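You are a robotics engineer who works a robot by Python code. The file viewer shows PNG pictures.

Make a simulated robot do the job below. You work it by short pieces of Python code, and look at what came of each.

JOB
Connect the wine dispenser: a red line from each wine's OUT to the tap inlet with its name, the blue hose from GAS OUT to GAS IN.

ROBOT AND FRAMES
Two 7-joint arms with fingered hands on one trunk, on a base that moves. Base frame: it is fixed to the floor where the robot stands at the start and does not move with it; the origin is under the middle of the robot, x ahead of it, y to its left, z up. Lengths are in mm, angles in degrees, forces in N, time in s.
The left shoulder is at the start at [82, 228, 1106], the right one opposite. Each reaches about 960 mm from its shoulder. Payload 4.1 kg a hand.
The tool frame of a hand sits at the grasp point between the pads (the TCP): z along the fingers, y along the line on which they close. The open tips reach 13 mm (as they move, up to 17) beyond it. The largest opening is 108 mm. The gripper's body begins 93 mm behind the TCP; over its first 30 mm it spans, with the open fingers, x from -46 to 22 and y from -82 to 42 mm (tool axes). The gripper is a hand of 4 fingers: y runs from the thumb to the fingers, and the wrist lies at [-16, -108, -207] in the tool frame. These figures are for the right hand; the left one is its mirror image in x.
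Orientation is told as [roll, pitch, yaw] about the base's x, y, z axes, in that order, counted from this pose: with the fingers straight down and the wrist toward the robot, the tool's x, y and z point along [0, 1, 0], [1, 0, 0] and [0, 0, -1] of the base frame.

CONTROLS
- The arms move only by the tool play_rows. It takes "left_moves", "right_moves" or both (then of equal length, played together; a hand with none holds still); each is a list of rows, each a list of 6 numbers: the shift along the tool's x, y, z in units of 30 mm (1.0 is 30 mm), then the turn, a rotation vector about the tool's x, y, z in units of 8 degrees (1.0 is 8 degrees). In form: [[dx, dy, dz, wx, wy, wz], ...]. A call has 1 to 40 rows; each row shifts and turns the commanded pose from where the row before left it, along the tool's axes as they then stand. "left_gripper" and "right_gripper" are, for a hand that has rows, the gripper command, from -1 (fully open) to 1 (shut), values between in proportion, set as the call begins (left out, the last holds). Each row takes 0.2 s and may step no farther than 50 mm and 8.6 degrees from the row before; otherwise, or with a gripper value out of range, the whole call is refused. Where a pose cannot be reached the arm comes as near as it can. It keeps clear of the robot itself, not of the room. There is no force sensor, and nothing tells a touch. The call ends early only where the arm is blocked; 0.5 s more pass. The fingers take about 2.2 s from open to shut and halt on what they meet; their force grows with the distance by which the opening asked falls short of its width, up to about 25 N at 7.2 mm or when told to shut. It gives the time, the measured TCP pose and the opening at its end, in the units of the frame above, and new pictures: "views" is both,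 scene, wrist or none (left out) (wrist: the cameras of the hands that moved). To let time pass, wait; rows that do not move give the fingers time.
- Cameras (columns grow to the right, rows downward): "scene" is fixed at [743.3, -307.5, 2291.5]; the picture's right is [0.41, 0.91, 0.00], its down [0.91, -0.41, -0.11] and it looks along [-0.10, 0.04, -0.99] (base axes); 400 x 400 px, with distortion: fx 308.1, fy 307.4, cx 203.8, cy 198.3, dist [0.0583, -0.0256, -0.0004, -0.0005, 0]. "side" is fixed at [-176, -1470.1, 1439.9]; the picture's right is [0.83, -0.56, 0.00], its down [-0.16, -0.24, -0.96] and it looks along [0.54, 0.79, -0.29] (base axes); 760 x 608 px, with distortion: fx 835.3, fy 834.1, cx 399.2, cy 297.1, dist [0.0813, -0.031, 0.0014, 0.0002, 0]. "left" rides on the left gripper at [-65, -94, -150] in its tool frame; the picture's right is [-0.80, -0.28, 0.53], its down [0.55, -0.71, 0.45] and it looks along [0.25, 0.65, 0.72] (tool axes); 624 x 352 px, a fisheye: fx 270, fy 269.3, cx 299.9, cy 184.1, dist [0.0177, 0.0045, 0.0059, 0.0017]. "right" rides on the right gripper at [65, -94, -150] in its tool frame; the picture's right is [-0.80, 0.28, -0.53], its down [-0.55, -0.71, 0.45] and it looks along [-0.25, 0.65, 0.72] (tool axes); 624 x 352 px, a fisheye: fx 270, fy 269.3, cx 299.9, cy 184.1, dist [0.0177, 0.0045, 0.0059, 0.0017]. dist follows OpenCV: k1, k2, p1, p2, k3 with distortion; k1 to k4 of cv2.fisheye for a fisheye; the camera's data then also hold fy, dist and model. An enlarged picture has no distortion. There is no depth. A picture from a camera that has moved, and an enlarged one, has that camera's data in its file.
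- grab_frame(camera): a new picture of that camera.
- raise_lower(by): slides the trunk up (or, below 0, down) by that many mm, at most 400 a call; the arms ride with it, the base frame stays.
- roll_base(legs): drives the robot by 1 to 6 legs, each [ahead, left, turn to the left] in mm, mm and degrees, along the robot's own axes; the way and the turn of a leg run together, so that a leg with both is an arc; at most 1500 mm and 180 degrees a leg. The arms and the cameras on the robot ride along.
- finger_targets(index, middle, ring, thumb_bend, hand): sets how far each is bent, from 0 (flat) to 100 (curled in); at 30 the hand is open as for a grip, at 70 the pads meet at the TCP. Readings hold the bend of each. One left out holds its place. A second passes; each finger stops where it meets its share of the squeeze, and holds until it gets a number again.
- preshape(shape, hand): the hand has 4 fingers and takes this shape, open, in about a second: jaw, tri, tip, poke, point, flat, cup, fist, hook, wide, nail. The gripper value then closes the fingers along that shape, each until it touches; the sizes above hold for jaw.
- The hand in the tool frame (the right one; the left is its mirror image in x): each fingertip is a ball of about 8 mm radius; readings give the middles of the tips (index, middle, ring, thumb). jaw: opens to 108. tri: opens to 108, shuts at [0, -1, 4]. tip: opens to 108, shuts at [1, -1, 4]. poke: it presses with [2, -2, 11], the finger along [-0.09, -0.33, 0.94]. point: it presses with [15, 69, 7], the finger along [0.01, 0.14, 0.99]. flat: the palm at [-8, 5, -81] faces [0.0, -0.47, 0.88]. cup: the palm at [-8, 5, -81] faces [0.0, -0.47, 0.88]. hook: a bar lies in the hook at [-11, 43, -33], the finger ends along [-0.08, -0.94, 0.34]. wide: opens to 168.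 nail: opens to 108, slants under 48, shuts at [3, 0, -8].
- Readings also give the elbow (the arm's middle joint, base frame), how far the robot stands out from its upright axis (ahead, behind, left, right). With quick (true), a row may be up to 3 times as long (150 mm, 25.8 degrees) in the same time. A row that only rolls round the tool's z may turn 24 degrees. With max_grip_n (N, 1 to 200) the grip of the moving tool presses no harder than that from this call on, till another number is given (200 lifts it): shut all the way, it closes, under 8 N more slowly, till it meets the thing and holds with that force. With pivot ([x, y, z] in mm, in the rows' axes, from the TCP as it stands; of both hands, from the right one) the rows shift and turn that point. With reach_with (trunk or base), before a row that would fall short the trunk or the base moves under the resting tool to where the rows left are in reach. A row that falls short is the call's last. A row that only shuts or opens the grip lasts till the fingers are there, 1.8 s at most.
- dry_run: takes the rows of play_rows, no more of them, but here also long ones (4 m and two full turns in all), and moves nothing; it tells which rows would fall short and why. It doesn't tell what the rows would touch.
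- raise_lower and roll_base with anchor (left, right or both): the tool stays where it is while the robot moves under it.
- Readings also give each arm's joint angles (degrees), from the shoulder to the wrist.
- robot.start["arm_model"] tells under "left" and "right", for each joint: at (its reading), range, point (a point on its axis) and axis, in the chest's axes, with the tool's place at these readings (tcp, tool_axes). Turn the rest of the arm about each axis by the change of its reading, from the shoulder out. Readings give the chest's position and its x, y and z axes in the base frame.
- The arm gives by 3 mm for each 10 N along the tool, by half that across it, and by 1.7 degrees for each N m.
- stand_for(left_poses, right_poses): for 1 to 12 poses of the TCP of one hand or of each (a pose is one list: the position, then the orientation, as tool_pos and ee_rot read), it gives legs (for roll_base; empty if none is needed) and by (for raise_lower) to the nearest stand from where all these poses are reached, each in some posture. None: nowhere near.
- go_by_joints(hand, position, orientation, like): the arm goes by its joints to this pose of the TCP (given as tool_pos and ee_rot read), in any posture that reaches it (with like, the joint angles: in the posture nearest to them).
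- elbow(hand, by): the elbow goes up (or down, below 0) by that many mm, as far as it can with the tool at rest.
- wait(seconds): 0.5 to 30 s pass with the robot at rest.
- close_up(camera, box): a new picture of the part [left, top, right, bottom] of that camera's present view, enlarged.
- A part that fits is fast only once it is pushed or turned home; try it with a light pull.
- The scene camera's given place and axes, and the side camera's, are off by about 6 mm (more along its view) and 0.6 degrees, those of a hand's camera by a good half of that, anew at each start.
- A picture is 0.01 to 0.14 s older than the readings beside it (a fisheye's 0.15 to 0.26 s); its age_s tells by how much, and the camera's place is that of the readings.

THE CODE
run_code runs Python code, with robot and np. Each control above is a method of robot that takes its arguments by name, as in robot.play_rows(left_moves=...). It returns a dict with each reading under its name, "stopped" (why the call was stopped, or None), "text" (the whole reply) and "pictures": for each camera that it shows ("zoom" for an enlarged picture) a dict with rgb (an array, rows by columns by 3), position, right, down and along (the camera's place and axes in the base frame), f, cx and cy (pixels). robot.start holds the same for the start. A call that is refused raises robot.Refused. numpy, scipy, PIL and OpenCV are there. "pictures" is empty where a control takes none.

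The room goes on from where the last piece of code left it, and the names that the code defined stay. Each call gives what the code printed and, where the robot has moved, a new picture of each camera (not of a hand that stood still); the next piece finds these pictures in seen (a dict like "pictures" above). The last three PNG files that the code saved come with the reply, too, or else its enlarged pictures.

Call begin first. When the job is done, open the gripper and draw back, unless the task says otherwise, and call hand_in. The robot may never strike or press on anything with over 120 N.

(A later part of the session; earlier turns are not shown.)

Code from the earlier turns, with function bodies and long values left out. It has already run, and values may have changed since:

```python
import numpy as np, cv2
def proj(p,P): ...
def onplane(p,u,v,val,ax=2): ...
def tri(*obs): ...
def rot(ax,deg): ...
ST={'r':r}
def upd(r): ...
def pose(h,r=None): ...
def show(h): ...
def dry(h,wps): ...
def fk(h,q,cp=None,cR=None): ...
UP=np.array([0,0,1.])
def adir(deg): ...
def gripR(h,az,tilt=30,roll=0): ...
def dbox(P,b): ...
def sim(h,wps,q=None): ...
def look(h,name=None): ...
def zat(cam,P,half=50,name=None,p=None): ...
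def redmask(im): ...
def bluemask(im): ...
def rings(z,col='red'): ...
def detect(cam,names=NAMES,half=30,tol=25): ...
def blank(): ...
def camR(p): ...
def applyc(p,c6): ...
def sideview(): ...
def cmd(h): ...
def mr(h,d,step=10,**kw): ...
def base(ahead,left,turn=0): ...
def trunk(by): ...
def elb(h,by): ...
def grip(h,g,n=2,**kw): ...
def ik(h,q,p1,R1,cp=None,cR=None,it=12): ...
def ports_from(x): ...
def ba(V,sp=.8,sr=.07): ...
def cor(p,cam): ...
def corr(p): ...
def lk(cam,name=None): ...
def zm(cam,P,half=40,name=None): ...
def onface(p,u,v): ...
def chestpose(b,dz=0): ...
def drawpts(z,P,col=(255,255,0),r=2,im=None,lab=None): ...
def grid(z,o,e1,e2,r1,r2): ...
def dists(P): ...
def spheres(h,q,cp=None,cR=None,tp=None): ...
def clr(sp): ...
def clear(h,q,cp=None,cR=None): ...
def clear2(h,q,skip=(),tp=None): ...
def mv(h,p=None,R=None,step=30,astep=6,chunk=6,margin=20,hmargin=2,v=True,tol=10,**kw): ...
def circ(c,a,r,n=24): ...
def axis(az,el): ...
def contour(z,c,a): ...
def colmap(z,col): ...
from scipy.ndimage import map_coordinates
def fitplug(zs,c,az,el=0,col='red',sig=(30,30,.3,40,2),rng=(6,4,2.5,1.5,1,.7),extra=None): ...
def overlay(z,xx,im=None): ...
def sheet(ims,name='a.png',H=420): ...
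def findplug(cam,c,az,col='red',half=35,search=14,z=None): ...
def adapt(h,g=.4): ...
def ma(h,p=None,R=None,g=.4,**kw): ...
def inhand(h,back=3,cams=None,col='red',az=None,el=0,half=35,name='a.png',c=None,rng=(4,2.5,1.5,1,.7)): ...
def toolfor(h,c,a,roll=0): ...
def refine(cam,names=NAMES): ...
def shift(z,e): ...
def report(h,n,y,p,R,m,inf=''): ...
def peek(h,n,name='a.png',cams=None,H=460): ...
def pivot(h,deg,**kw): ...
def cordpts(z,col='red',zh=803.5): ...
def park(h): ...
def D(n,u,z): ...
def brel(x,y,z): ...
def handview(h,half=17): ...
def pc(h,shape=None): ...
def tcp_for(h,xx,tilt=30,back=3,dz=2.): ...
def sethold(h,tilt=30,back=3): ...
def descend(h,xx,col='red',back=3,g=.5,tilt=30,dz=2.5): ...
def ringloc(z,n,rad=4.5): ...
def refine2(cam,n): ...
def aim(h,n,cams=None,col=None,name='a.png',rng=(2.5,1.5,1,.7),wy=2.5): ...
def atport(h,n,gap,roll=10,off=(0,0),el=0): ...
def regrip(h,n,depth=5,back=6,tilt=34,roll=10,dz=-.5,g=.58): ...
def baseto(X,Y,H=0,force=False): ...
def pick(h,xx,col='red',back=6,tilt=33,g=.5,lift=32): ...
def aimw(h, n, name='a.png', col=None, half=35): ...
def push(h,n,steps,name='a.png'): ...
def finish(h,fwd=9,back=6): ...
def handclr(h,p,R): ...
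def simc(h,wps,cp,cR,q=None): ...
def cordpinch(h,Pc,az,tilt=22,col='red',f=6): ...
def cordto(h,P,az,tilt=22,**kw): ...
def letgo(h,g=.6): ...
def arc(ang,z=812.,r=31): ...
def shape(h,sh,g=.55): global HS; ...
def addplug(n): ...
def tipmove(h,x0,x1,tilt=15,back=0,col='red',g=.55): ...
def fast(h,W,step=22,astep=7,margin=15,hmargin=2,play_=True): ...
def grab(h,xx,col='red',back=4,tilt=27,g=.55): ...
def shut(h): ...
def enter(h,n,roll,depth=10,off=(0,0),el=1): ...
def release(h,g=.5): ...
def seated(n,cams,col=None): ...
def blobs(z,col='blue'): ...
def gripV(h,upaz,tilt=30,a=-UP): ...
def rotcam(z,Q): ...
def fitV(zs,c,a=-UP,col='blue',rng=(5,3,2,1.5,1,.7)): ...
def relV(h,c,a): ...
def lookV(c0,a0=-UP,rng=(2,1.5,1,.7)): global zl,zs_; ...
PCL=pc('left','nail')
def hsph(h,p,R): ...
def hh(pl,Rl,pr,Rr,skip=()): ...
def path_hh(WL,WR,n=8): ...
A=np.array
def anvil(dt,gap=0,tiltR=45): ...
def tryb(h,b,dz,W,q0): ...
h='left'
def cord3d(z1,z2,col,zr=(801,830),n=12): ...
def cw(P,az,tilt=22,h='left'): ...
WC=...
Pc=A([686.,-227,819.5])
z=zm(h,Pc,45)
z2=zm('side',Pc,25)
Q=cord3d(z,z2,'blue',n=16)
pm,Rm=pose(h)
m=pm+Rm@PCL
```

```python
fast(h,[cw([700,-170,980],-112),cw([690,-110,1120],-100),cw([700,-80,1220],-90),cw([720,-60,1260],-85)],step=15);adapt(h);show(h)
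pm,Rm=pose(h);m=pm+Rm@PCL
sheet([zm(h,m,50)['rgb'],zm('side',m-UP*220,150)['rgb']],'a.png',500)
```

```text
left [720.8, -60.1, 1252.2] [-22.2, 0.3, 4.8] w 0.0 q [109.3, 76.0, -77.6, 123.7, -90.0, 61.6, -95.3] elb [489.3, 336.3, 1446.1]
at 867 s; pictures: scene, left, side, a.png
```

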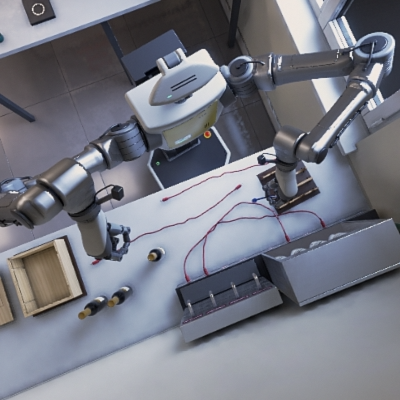

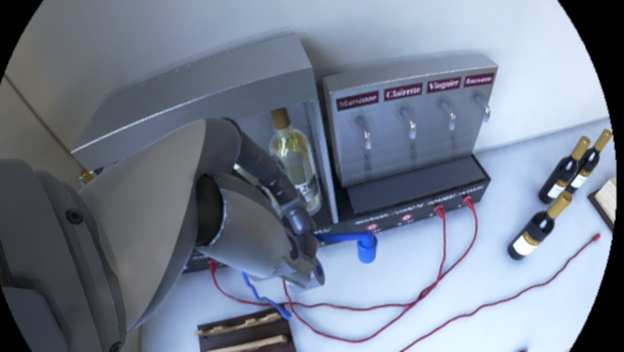

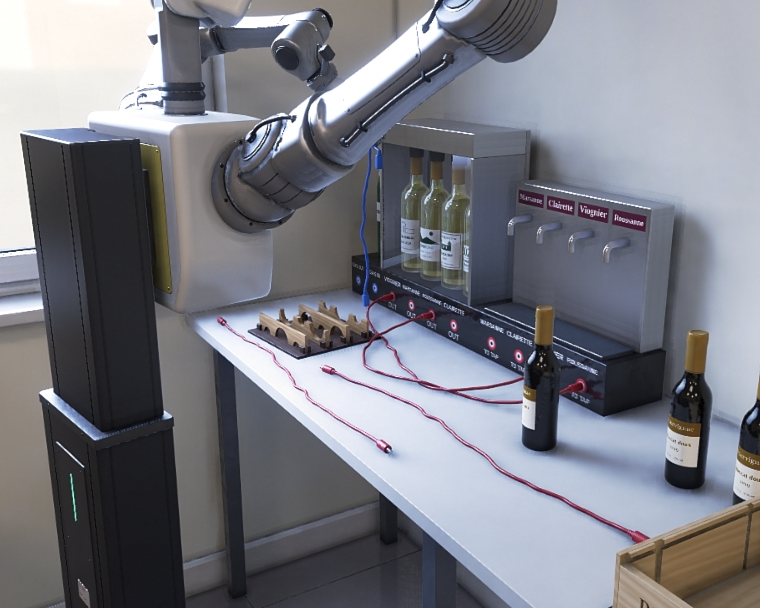

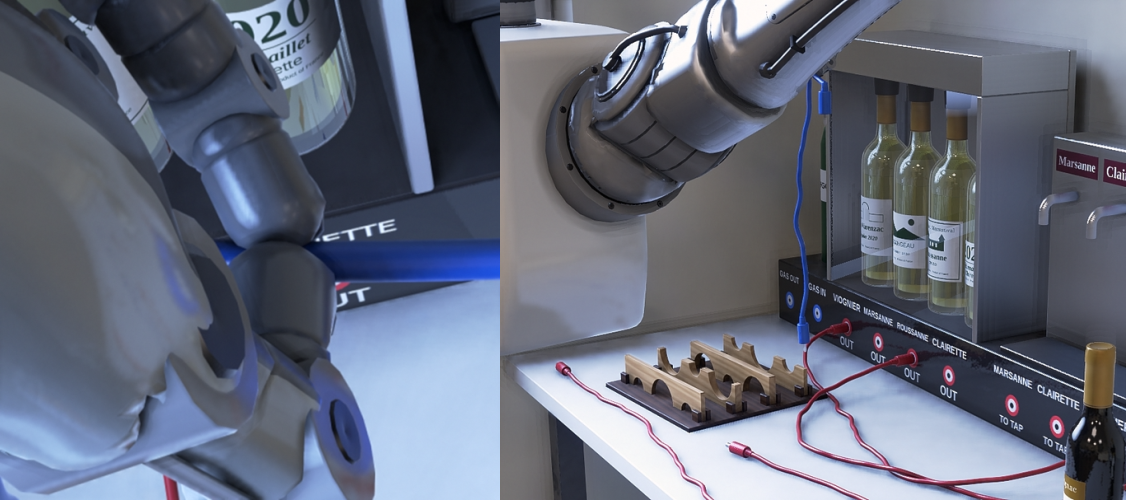

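```python
print(tri((seen_l:=lk('left'),287,315),(lk('side'),366,300)))
baseto(252,-250,10);show(h)
WC=[cw([790,-40,1240],-85),cw([858,20,1215],-85),cw([858,50,1165],-85),cw([860,170,1095],-70),cw([862,280,1000],-40,28),cw([840,365,910],-5,28),cw([835,378,850],0,28),cw([815,378,812],0,28)]
sim('left',WC)
```

```text
(array([758.8,  28. , 906.5]), [0.3, 0.3])
way (64, 'wall', 'elbow', 'left')
base [254.9, -249.4, 9.7]
left [721.8, -81.7, 1250.6] [-22.2, 0.1, 8.4] w 0.0 q [109.3, 76.0, -77.6, 123.9, -90.3, 61.7, -95.0] elb [464.8, 296.2, 1446.5]
[ 790.4  -41.2 1231.6] q [ 102.   76.  -80.  112.  -88.   55. -113.] err 0.000 end [(86, 'cab', 'fing'), (93, 'wall', 'elbow'), (215, 'tower', 'fing')] worst (86, 'cab', 'fing')
[ 858.4   18.8 1206.6] q [  95.   74.  -81.   99.  -83.   50. -130.] err 0.000 end [(21, 'cab', 'fing'), (86, 'wall', 'elbow'), (193, 'gas', 'fing')] worst (21, 'cab', 'fing')
[ 858.4   48.8 1156.6] q [  89.   76.  -82.   99.  -85.   45. -133.] err 0.000 end [(23, 'cab', 'fing'), (73, 'wall', 'elbow'), (164, 'gas', 'fing')] worst (23, 'cab', 'fing')
[ 860.7  168.9 1086.6] q [  82.   83.  -86.   96.  -92.   38. -127.] err 0.000 end [(33, 'cab', 'fing'), (50, 'wall', 'elbow'), (86, 'gas', 'fing')] worst (26, 'cab', 'fing')
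[863.8 278.9 991.7] q [  74.   83.  -89.   94. -121.   36.  -80.] err 0.000 end [(34, 'wall', 'elbow'), (72, 'gas', 'fing'), (76, 'cab', 'fing')] worst (34, 'wall', 'elbow')
[842.1 365.1 901.7] q [  66.   75.  -87.   88. -138.   57.  -43.] err 0.000 end [(36, 'wall', 'fing'), (104, 'slats', 'fing'), (108, 'cab', 'cam')] worst (36, 'wall', 'fing')
[837.1 378.3 841.7] q [  61.   70.  -87.   81. -141.   57.  -37.] err 0.000 end [(25, 'wall', 'fing'), (50, 'table', 'ring'), (69, 'slats', 'fing')] worst (25, 'wall', 'fing')
[817.1 378.3 803.7] q [  58.   68.  -88.   81. -146.   56.  -32.] err 0.000 end [(12, 'table', 'ring'), (26, 'wall', 'fing'), (51, 'slats', 'palm')] worst (12, 'table', 'ring')
at 872 s; pictures: scene, right, left, side
```

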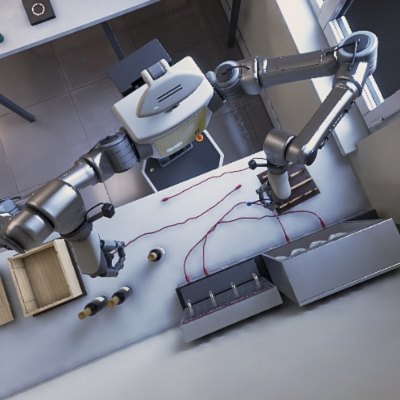

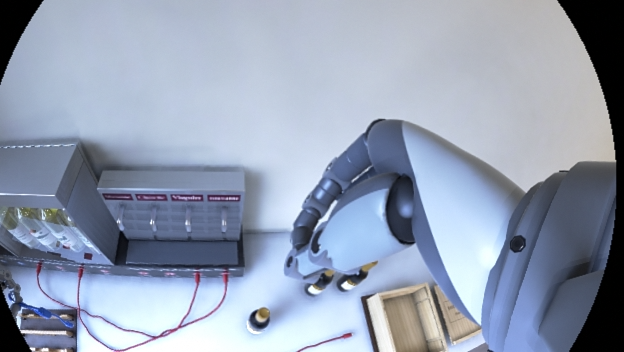

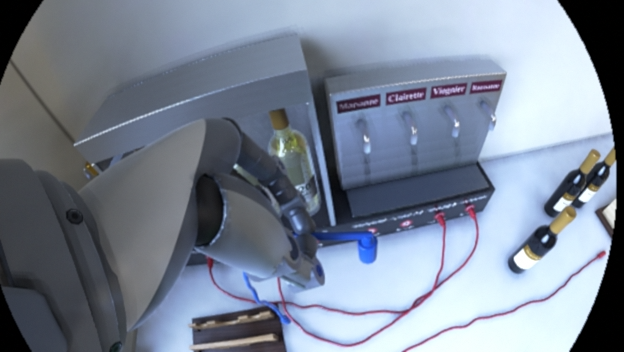

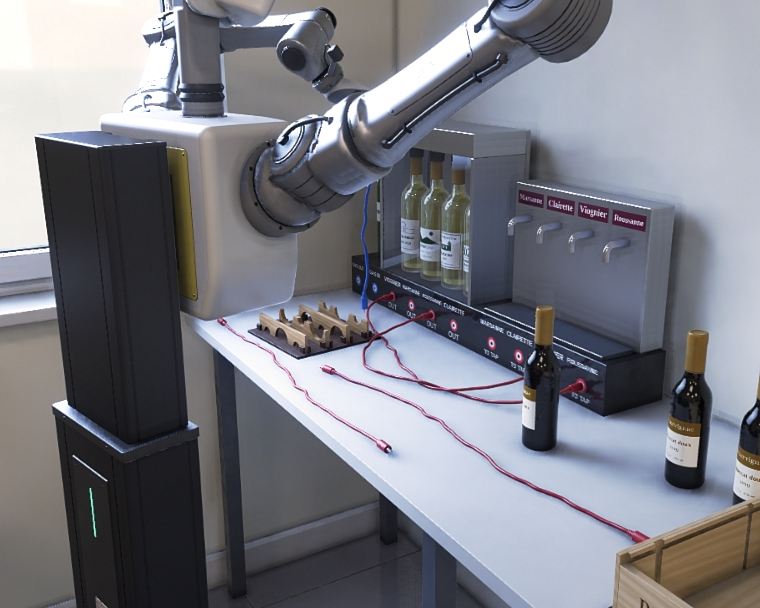

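```python
fast(h,[cw([780,-40,1255],-85),cw([832,-5,1250],-85)],step=12);upd(robot.wait(seconds=1.5));adapt(h)
for W_ in [cw([832,-5,1185],-85),cw([838,45,1145],-82),cw([845,150,1075],-70),cw([850,270,985],-40,28)]:
    ma(h,*W_,step=14,astep=4,v=False)
show(h)
sheet([zm(h,[860,150,805],90)['rgb'],zm('side',[860,200,850],90)['rgb']],'a.png',560)
```

```text
left [850.3, 269.1, 976.4] [-28.3, -0.1, 50.1] w 0.0 q [70.8, 83.6, -85.9, 97.5, -126.8, 37.5, -75.5] elb [416.7, 359.6, 1307.1]
at 890 s; pictures: scene, left, side, a.png
```

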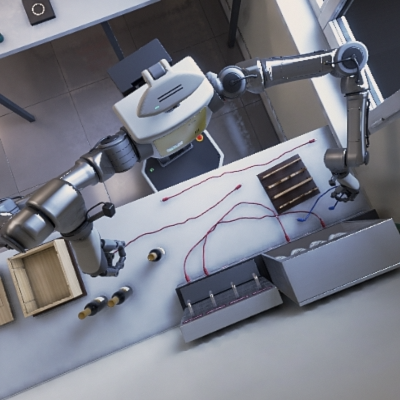

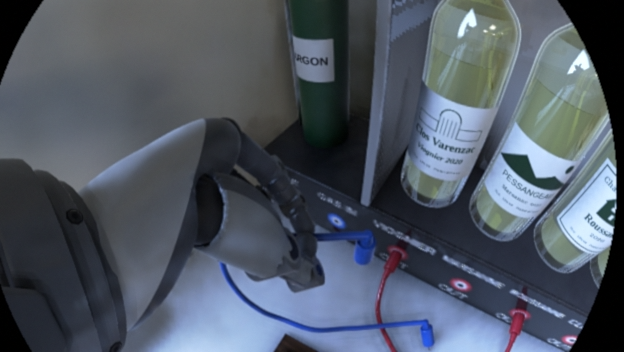

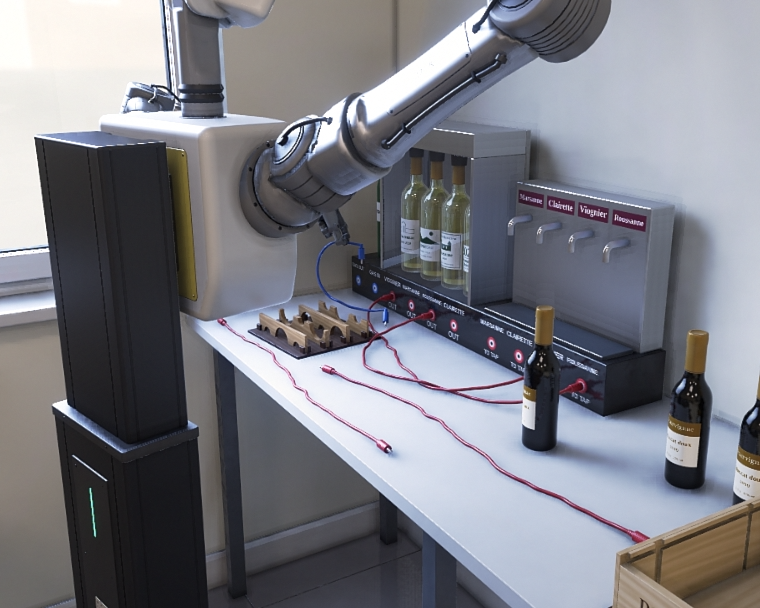

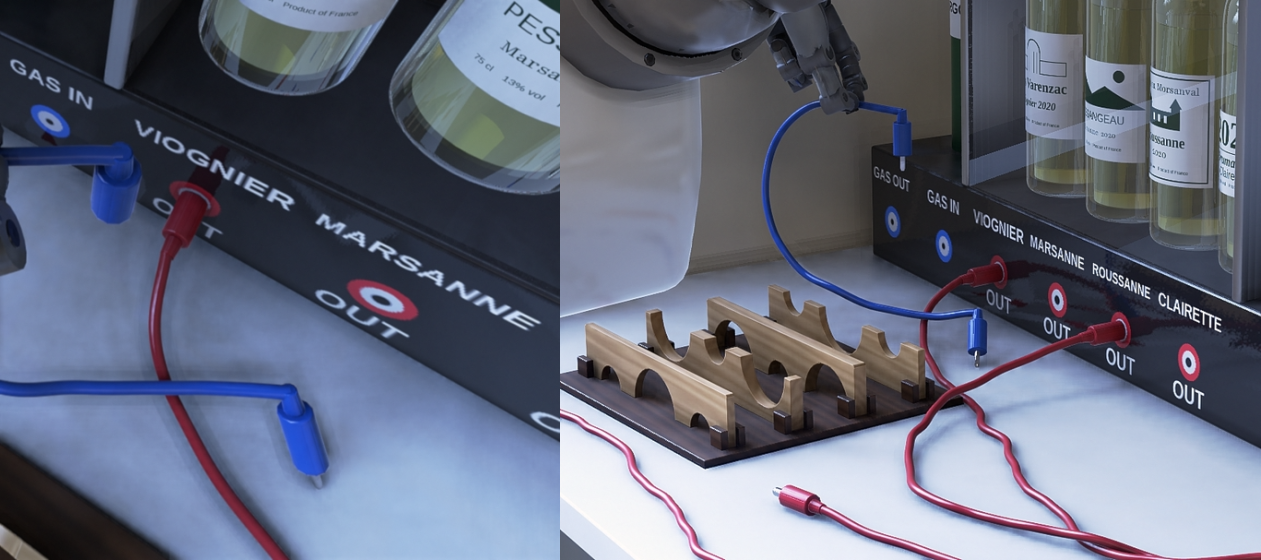

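```python
for W_ in [cw([850,330,935],0,28),cw([858,352,885],30,28)]:
    ma(h,*W_,step=10,astep=4,v=False)
show(h)
pm,Rm=pose(h);m=pm+Rm@PCL
sheet([zm(h,m+A([30,0,-40]),90)['rgb'],zm('side',[860,280,830],70)['rgb']],'a.png',560)
```

```text
left [859.0, 353.6, 876.7] [-27.7, -0.2, 120.0] w 0.0 q [65.8, 58.9, -81.3, 71.6, -132.7, 84.7, -24.4] elb [536.1, 296.8, 1212.3]
at 899 s; pictures: scene, left, side, a.png
```

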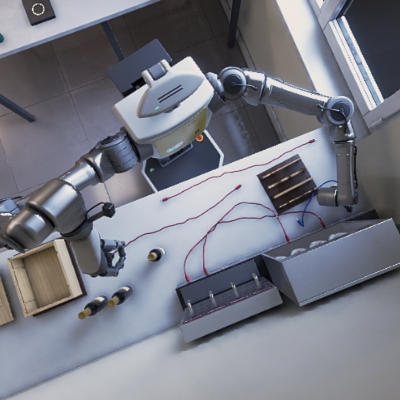

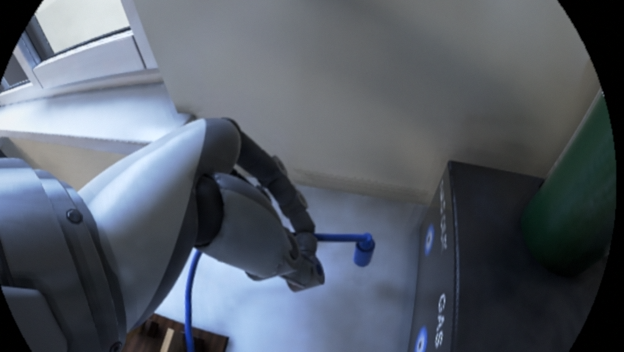

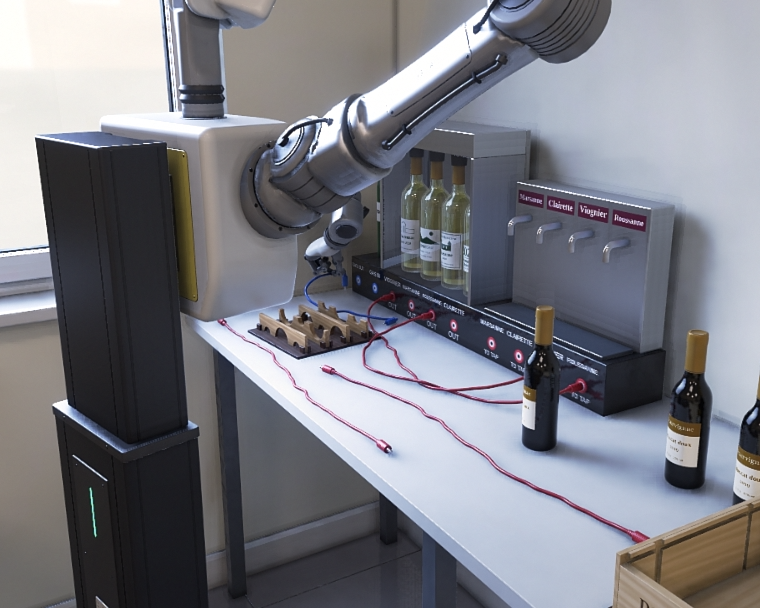

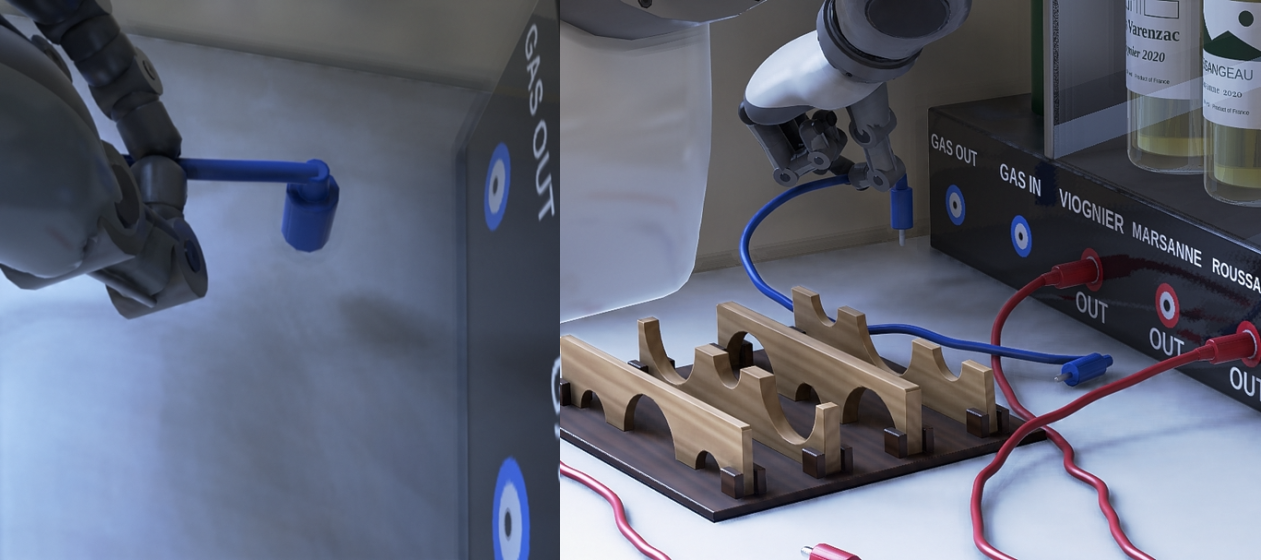

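```python
fast(h,[cw([862,352,856],30,28),cw([846,354,848],30,28),cw([828,356,832],30,28),cw([816,357,814],30,28),cw([810,357,811],30,28)],step=4)
im=zm(h,[850,370,807],70)['rgb']
grip(h,.6,n=5,max_grip_n=200);mr(h,UP*30,step=6,v=False,hmargin=0)
ma(h,*cw([845,370,870],5,28),step=10,astep=4)
z=zm(h,[860,375,807],70)
sheet([im,z['rgb'],zm('side',[860,280,830],70)['rgb']],'a.png',500)
```

```text
left w 22.3 [-2.5, 19.0, -6.7] [-0.4, -20.0, -9.3]
left [847.6, 370.2, 862.0] [-28.0, 0.0, 95.0] w 22.2 q [62.6, 68.8, -84.4, 81.9, -139.4, 64.1, -36.0] elb [482.1, 333.5, 1231.5]
   err [ 0.5 -0.3  0.3] [(34, 'wall', 'fing'), (70, 'table', 'ring'), (78, 'slats', 'fing')]
at 914 s; pictures: scene, left, side, a.png
```

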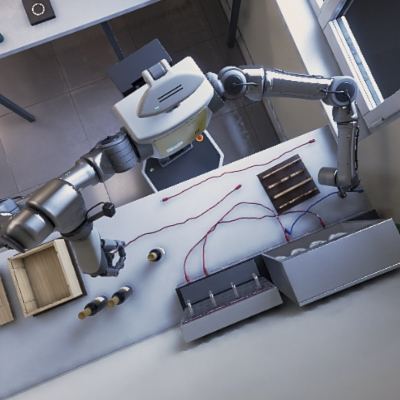

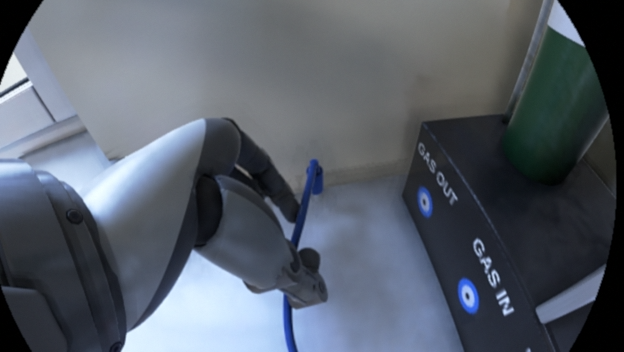

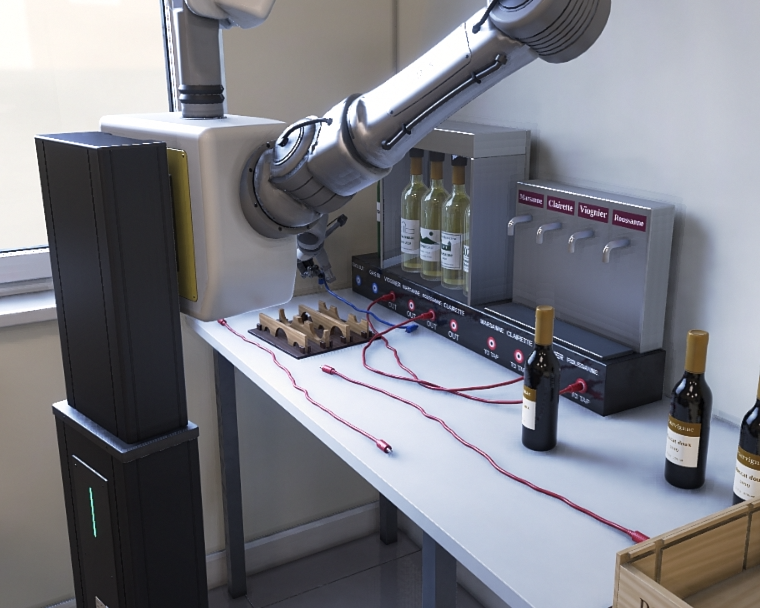

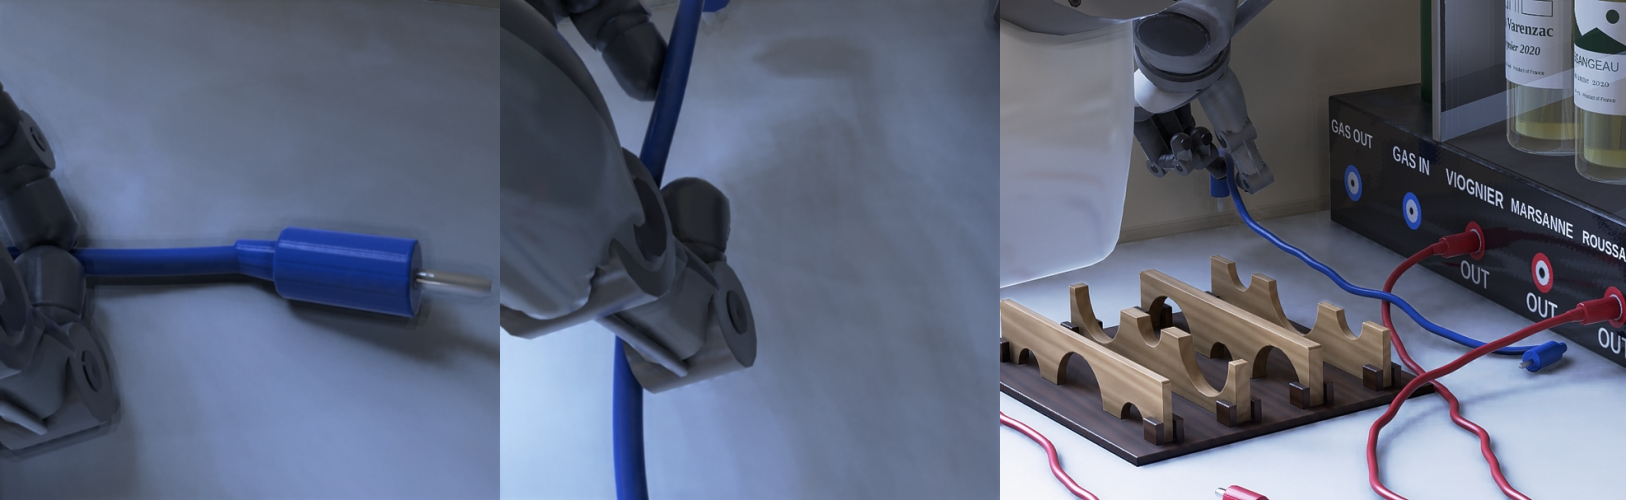

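```python
fast(h,[cw([848,362,850],8,28),cw([842,355,826],15,28)],step=4)
grip(h,.15,n=5)
fast(h,[cw([818,357,822],25,28),cw([812,355,850],25,28),cw([815,350,900],20,28)],step=5);adapt(h)
sheet([zm(h,[860,385,807],90)['rgb'],zm('side',[860,230,830],75)['rgb']],'a.png',560)
```

```text
left w 44.1 [0.7, 31.0, -7.0] [1.8, -30.8, -9.0]
at 926 s; pictures: scene, left, side, a.png
```

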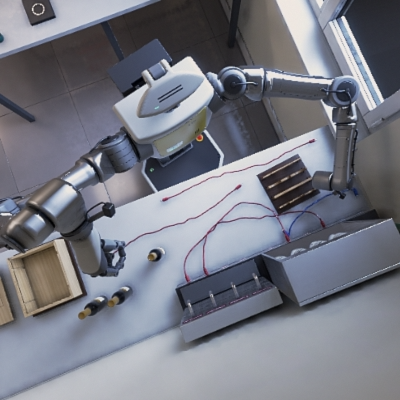

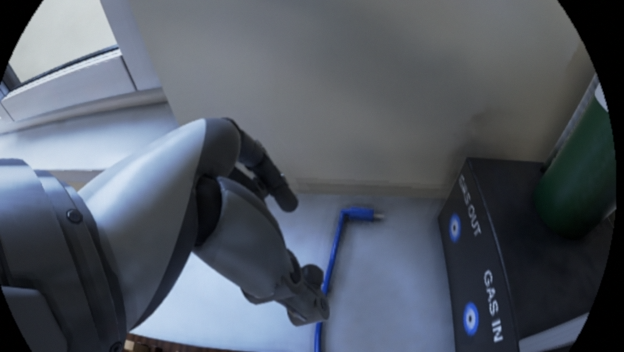

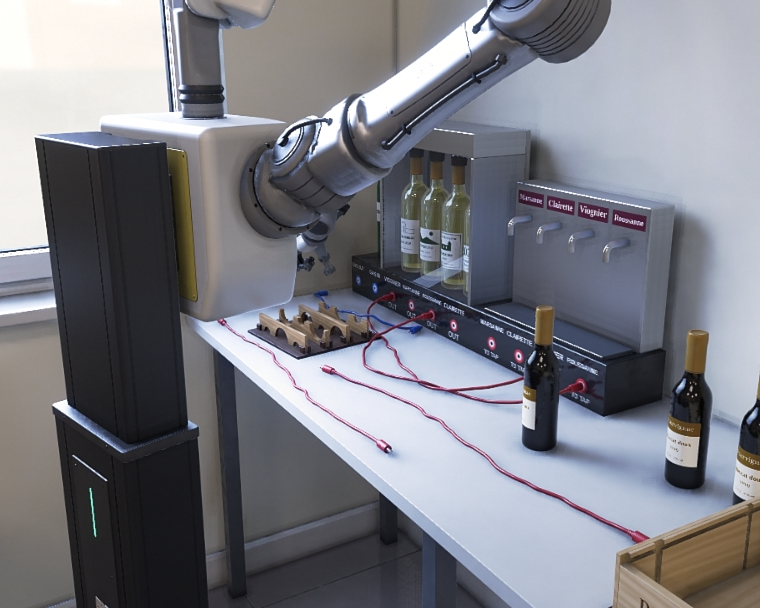

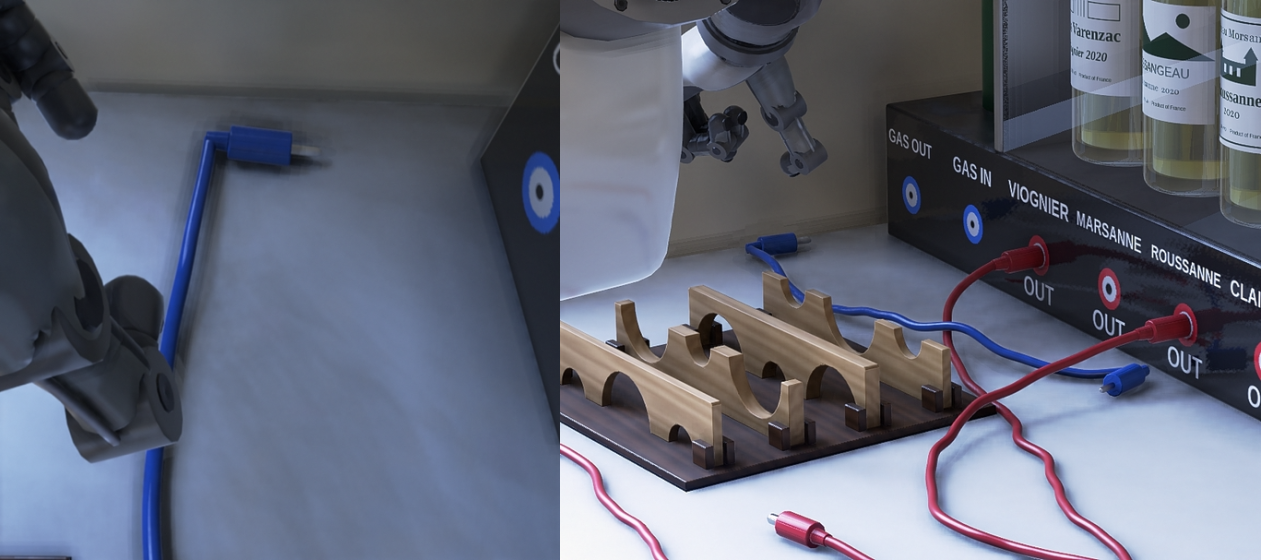

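```python
xx,z=findplug(h,[858,425],-5,'blue',half=60,search=20)
z=zm(h,[850,350,803],90);z2=zm('side',[850,330,806],45);Q=cord3d(z,z2,'blue',n=16,zr=(799,840));print(Q[np.argsort(Q[:,1])].round(0))
C=cordpts(z,'blue');print(C[np.argsort(C[:,1])][::25].round(0)[:,:2].tolist())
for az,tl in[(-90,5),(-70,8),(-55,12)]:
    print(az);sim(h,[cw([835,330,900],az,tl),cw([838,335,810],az,tl)])
```

```text
plug [869.3 429.6 807.5  -9.9  -0. ] [(51, 58, 0.26)] 0.98
[[831. 338. 811.]
 [833. 352. 830.]
 [838. 374. 823.]
 [841. 390. 819.]
 [956. 390. 833.]
 [957. 394. 834.]
 [876. 429. 808.]
 [865. 430. 808.]
 [850. 434. 807.]]
[[826.0, 272.0], [826.0, 277.0], [825.0, 284.0], [824.0, 290.0], [824.0, 293.0], [825.0, 300.0], [830.0, 345.0], [836.0, 373.0], [840.0, 395.0], [971.0, 406.0], [973.0, 412.0], [846.0, 420.0], [874.0, 432.0], [854.0, 436.0]]
-90
[835.3 331.3 891.6] q [  54.   95.  -92.   78.  -71.   18. -172.] err 0.785 end [(-36, 'wall', 'palm'), (47, 'sill', 'ring'), (131, 'table', 'ring')] worst (-36, 'wall', 'palm')
[838.3 336.3 801.6] q [  54.   76.  -87.   70.  -70.   12. -172.] err 1.007 end [(-5, 'wall', 'elbow'), (62, 'plinth', 'fing'), (75, 'table', 'ring')] worst (-25, 'wall', 'elbow')
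-70
[835.  330.9 891.5] q [  72.   78. -104.   76.  -84.   18. -151.] err 0.000 end [(9, 'wall', 'elbow'), (69, 'plinth', 'fing'), (77, 'gas', 'fing')] worst (9, 'wall', 'elbow')
[838.  335.9 801.5] q [  61.   70. -101.   66.  -78.   11. -159.] err 0.001 end [(13, 'wall', 'elbow'), (23, 'table', 'ring'), (44, 'slats', 'fing')] worst (11, 'wall', 'elbow')
-55
[835.1 330.4 891.5] q [  70.   78.  -97.   81. -110.   26. -113.] err 0.001 end [(17, 'wall', 'elbow'), (76, 'plinth', 'fing'), (85, 'gas', 'fing')] worst (17, 'wall', 'elbow')
[838.1 335.4 801.5] q [  63.   70.  -98.   71. -115.   19. -108.] err 0.000 end [(21, 'table', 'ring'), (25, 'wall', 'elbow'), (37, 'slats', 'fing')] worst (20, 'wall', 'elbow')
at 929 s; pictures: 1494_zoom.png, 1496_zoom.png, 1498_zoom.png
```

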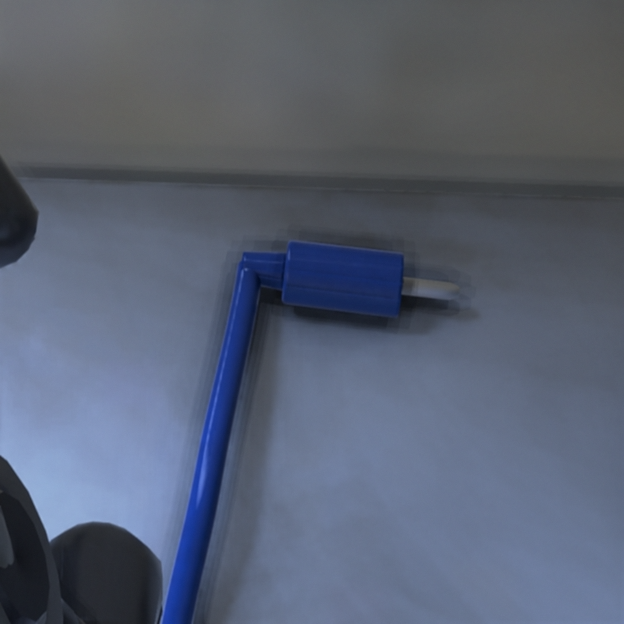

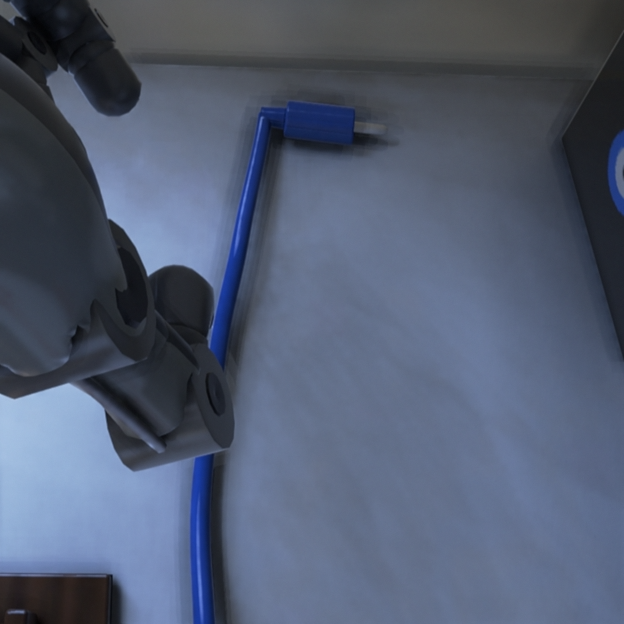

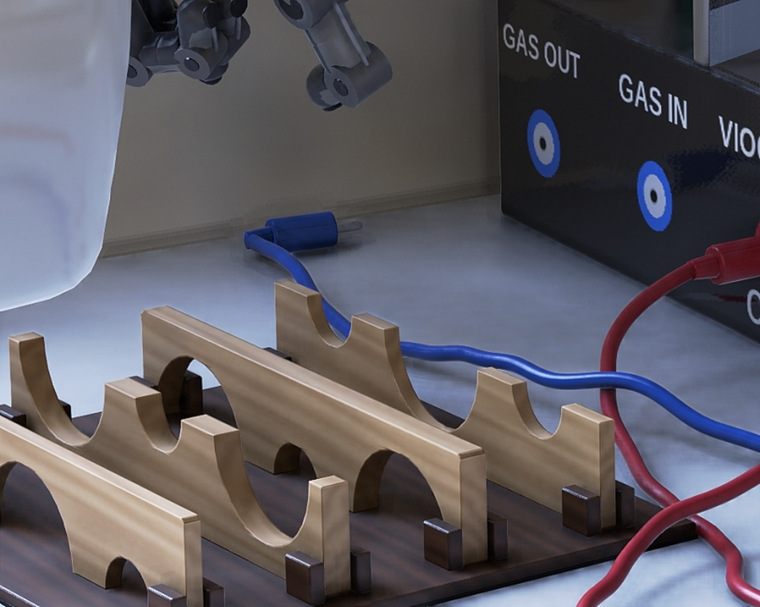

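```python
grip(h,.62,n=3)
ma(h,*cw([815,320,930],-10,20),step=12,v=False)
baseto(262,-280,10)
ma(h,*cw([830,335,900],-45,12),step=12,astep=4,v=False,margin=12)
ma(h,*cw([831,345,850],-72,8),step=10,astep=3,margin=12)
print(clear2(h,ST['r']['left_joint angles'])[:4])
z=zm(h,[832,360,803],60);C=cordpts(z,'blue');print(C[np.argsort(C[:,1])][::15].round(0)[:,:2].tolist())
z2=zm('side',[835,360,806],30);Q=cord3d(z,z2,'blue',n=16,zr=(799,830));print(Q.round(0))
sheet([z['rgb'],z2['rgb']],'a.png',500)
```

```text
left w 19.3 [-1.9, 18.3, -6.2] [-1.4, -18.9, -8.7]
way (49, 'wall', 'elbow', 'left')
base [261.0, -282.7, 9.8]
left [829.7, 347.8, 843.6] [-8.1, -0.2, 19.0] w 19.5 q [46.7, 75.4, -74.0, 66.9, -79.2, 22.6, -171.9] elb [419.0, 335.0, 1200.0]
   err [-1.3  1.9  2.1] [(18, 'wall', 'elbow'), (65, 'table', 'ring'), (68, 'slats', 'fing')]
[(18, 'wall', 'elbow'), (45, 'table', 'tip'), (51, 'slats', 'tip'), (57, 'rbase', 'tip')]
[[825.0, 307.0], [826.0, 311.0], [826.0, 313.0], [826.0, 315.0], [826.0, 316.0], [827.0, 317.0], [827.0, 318.0], [827.0, 320.0], [827.0, 322.0], [828.0, 324.0], [828.0, 326.0], [828.0, 329.0], [829.0, 332.0], [830.0, 337.0], [830.0, 340.0], [830.0, 342.0], [831.0, 344.0], [831.0, 347.0]]
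[[828. 345. 812.]
 [829. 337. 804.]
 [829. 332. 803.]
 [828. 329. 803.]
 [828. 325. 803.]
 [828. 324. 803.]
 [828. 322. 803.]
 [827. 319. 803.]
 [826. 316. 804.]
 [826. 313. 805.]
 [827. 319. 803.]
 [826. 316. 804.]
 [826. 314. 805.]]
at 944 s; pictures: scene, right, left, side, a.png
```

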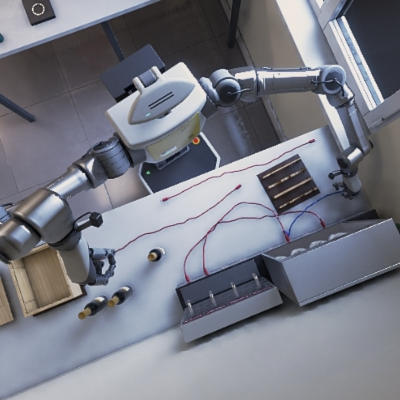

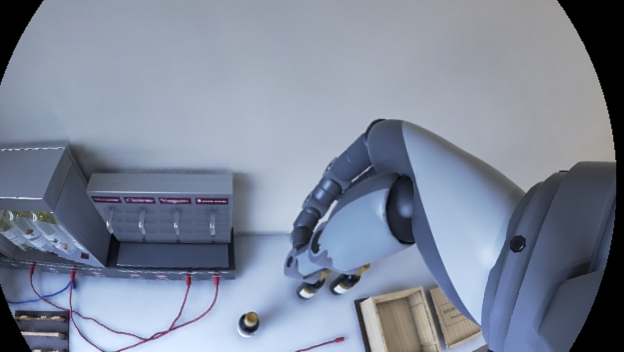

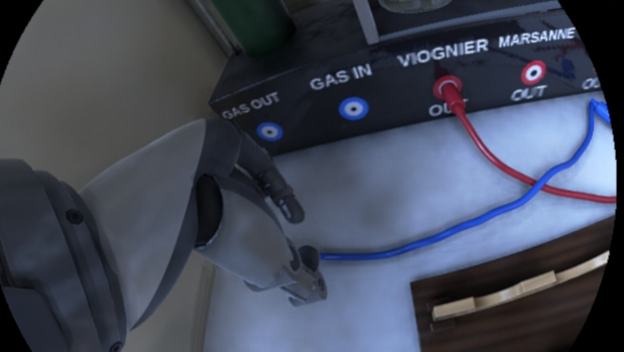

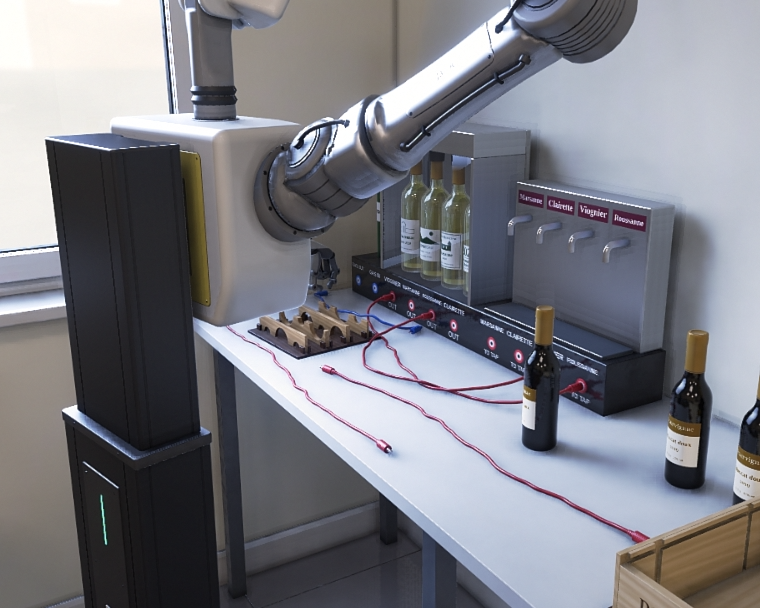

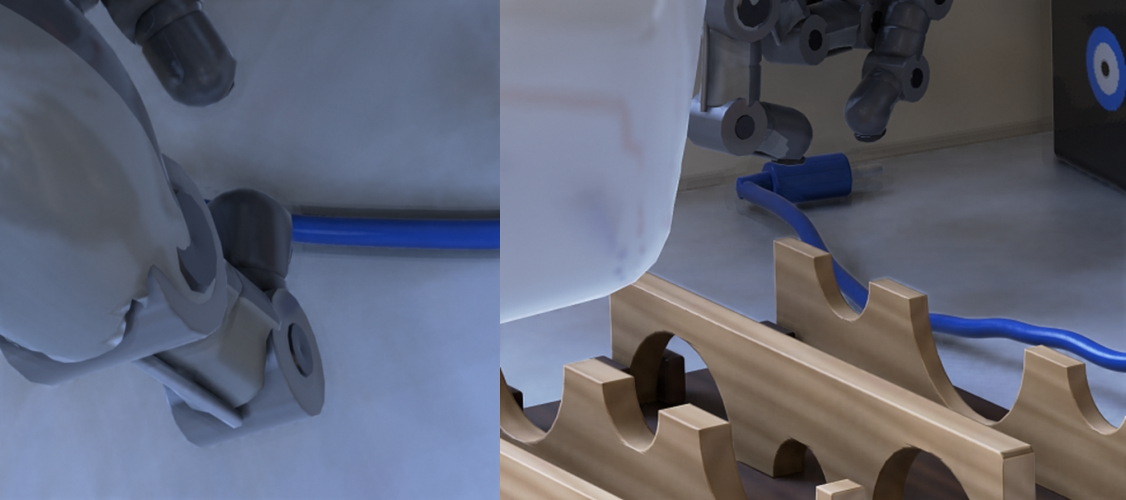

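```python
adapt(h,.5)
ma(h,*cw([831,344,825],-60,14),step=6,astep=3,margin=12)
mv(h,*cw([831,344,809.3],-60,14),step=3,margin=12,hmargin=0,v=False)
grip(h,1,n=8,max_grip_n=6)
mv(h,*cw([833,342,825],-60,14),step=4,margin=12,hmargin=0,v=False)
im=zm(h,[831,344,815],50)['rgb']
ma(h,*cw([850,320,875],-62,12),step=6,margin=12,v=False)
ma(h,*cw([875,290,880],-68,10),step=6,astep=2,margin=12)
sheet([im,zm(h,[860,300,860],90)['rgb'],zm('side',[860,260,830],75)['rgb']],'a.png',500)
```

```text
left [832.1, 341.3, 817.4] [-14.0, -0.1, 30.2] w 19.5 q [47.5, 74.0, -78.6, 66.5, -86.6, 17.5, -151.0] elb [424.7, 328.9, 1198.1]
   err [ 0.8 -2.8  0.9] [(23, 'wall', 'elbow'), (35, 'table', 'ring'), (48, 'slats', 'fing')]
left w 0.1 [-2.7, 10.0, -5.5] [-2.9, -8.0, -7.2]
left [875.2, 291.6, 871.7] [-10.1, 0.1, 22.0] w 0.1 q [56.7, 72.6, -79.0, 70.0, -92.9, 26.9, -150.0] elb [458.2, 318.3, 1225.0]
   err [0.1 1.  0.2] [(26, 'plinth', 'fing'), (39, 'gas', 'fing'), (41, 'wall', 'elbow')]
at 960 s; pictures: scene, left, side, a.png
```

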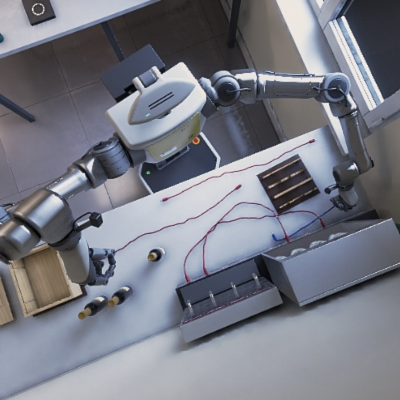

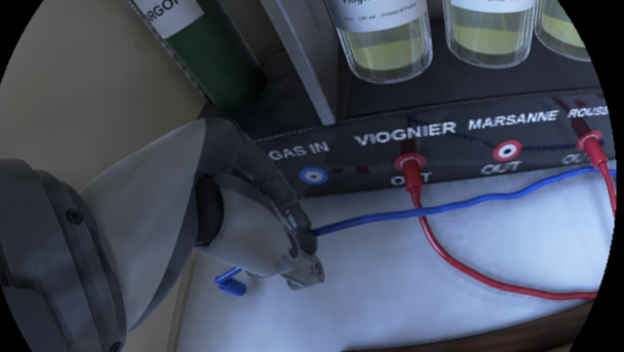

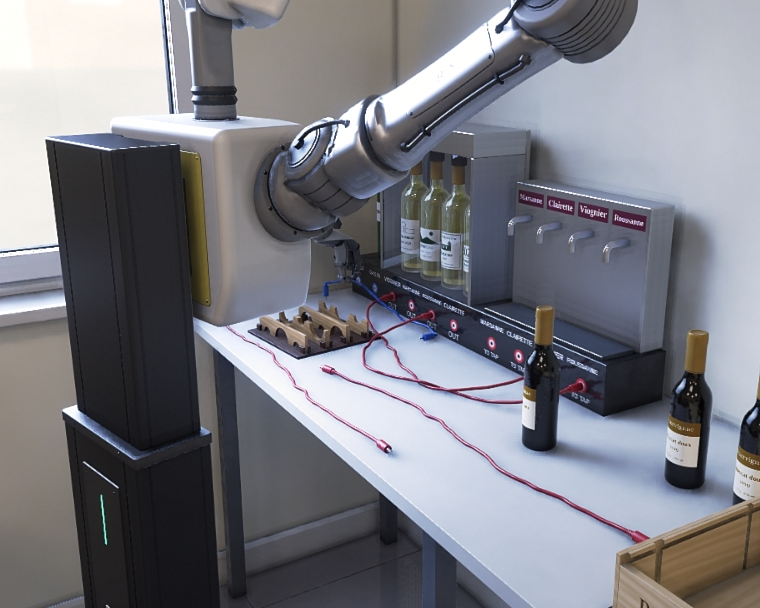

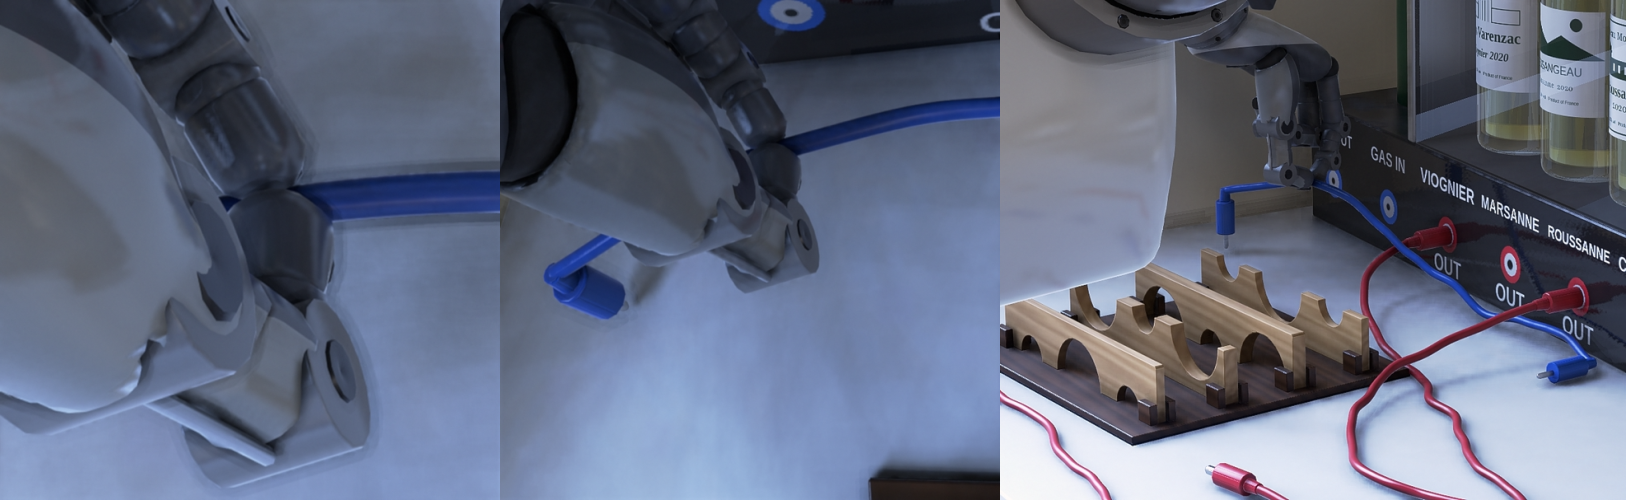

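```python
ma(h,*cw([882,298,880],-74,14),step=5,astep=2,margin=10)
print(tri((lk('left'),232,287),(lk('side'),326,291)))
fast(h,[cw([882,298,866],-74,14),cw([870,299,858],-74,14),cw([860,300,840],-74,14),cw([858,300,816],-74,14)],step=4,margin=10);show(h)
im=zm('side',[850,340,820],45)['rgb']
grip(h,.45,n=5,max_grip_n=200);mr(h,UP*35,step=6,v=False,hmargin=0,margin=10)
ma(h,*cw([835,345,890],-25,22),step=10,astep=4,v=False,margin=10)
ma(h,*cw([825,350,885],10,28),step=10,astep=4,margin=10)
z=zm(h,[850,370,807],70)
sheet([im,z['rgb'],zm('side',[860,260,830],75)['rgb']],'a.png',500)
```

```text
left [882.5, 296.6, 869.9] [-13.8, -0.1, 16.7] w 0.1 q [38.3, 65.2, -44.9, 63.4, -92.6, 38.2, -172.3] elb [433.1, 312.1, 1140.1]
   err [ 0.2 -1.4 -1.6] [(18, 'plinth', 'fing'), (31, 'gas', 'fing'), (40, 'wall', 'elbow')]
(array([861.2, 382.6, 825.6]), [4.5, 4.5])
Traceback (most recent call last):
  File "code146", line 3, in <module>
    fast(h,[cw([882,298,866],-74,14),cw([870,299,858],-74,14),cw([860,300,840],-74,14),cw([858,300,816],-74,14)],step=4,margin=10);show(h)
    ~~~~^^^^^^^^^^^^^^^^^^^^^^^^^^^^^^^^^^^^^^^^^^^^^^^^^^^^^^^^^^^^^^^^^^^^^^^^^^^^^^^^^^^^^^^^^^^^^^^^^^^^^^^^^^^^^^^^^^^^^^^^^^
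  File "code92", line 9, in fast
    if ca[0]<margin or ch[0]<hmargin or e>.03: raise RuntimeError(f'guard {p1} {ca} {ch} {e:.3f}')
                                               ^^^^^^^^^^^^^^^^^^^^^^^^^^^^^^^^^^^^^^^^^^^^^^^^^^^
RuntimeError: guard [860.3 300.  831.5] (40, 'wall', 'elbow') (33, 'plinth', 'fing') 0.031
at 964 s; pictures: scene, left, side
```

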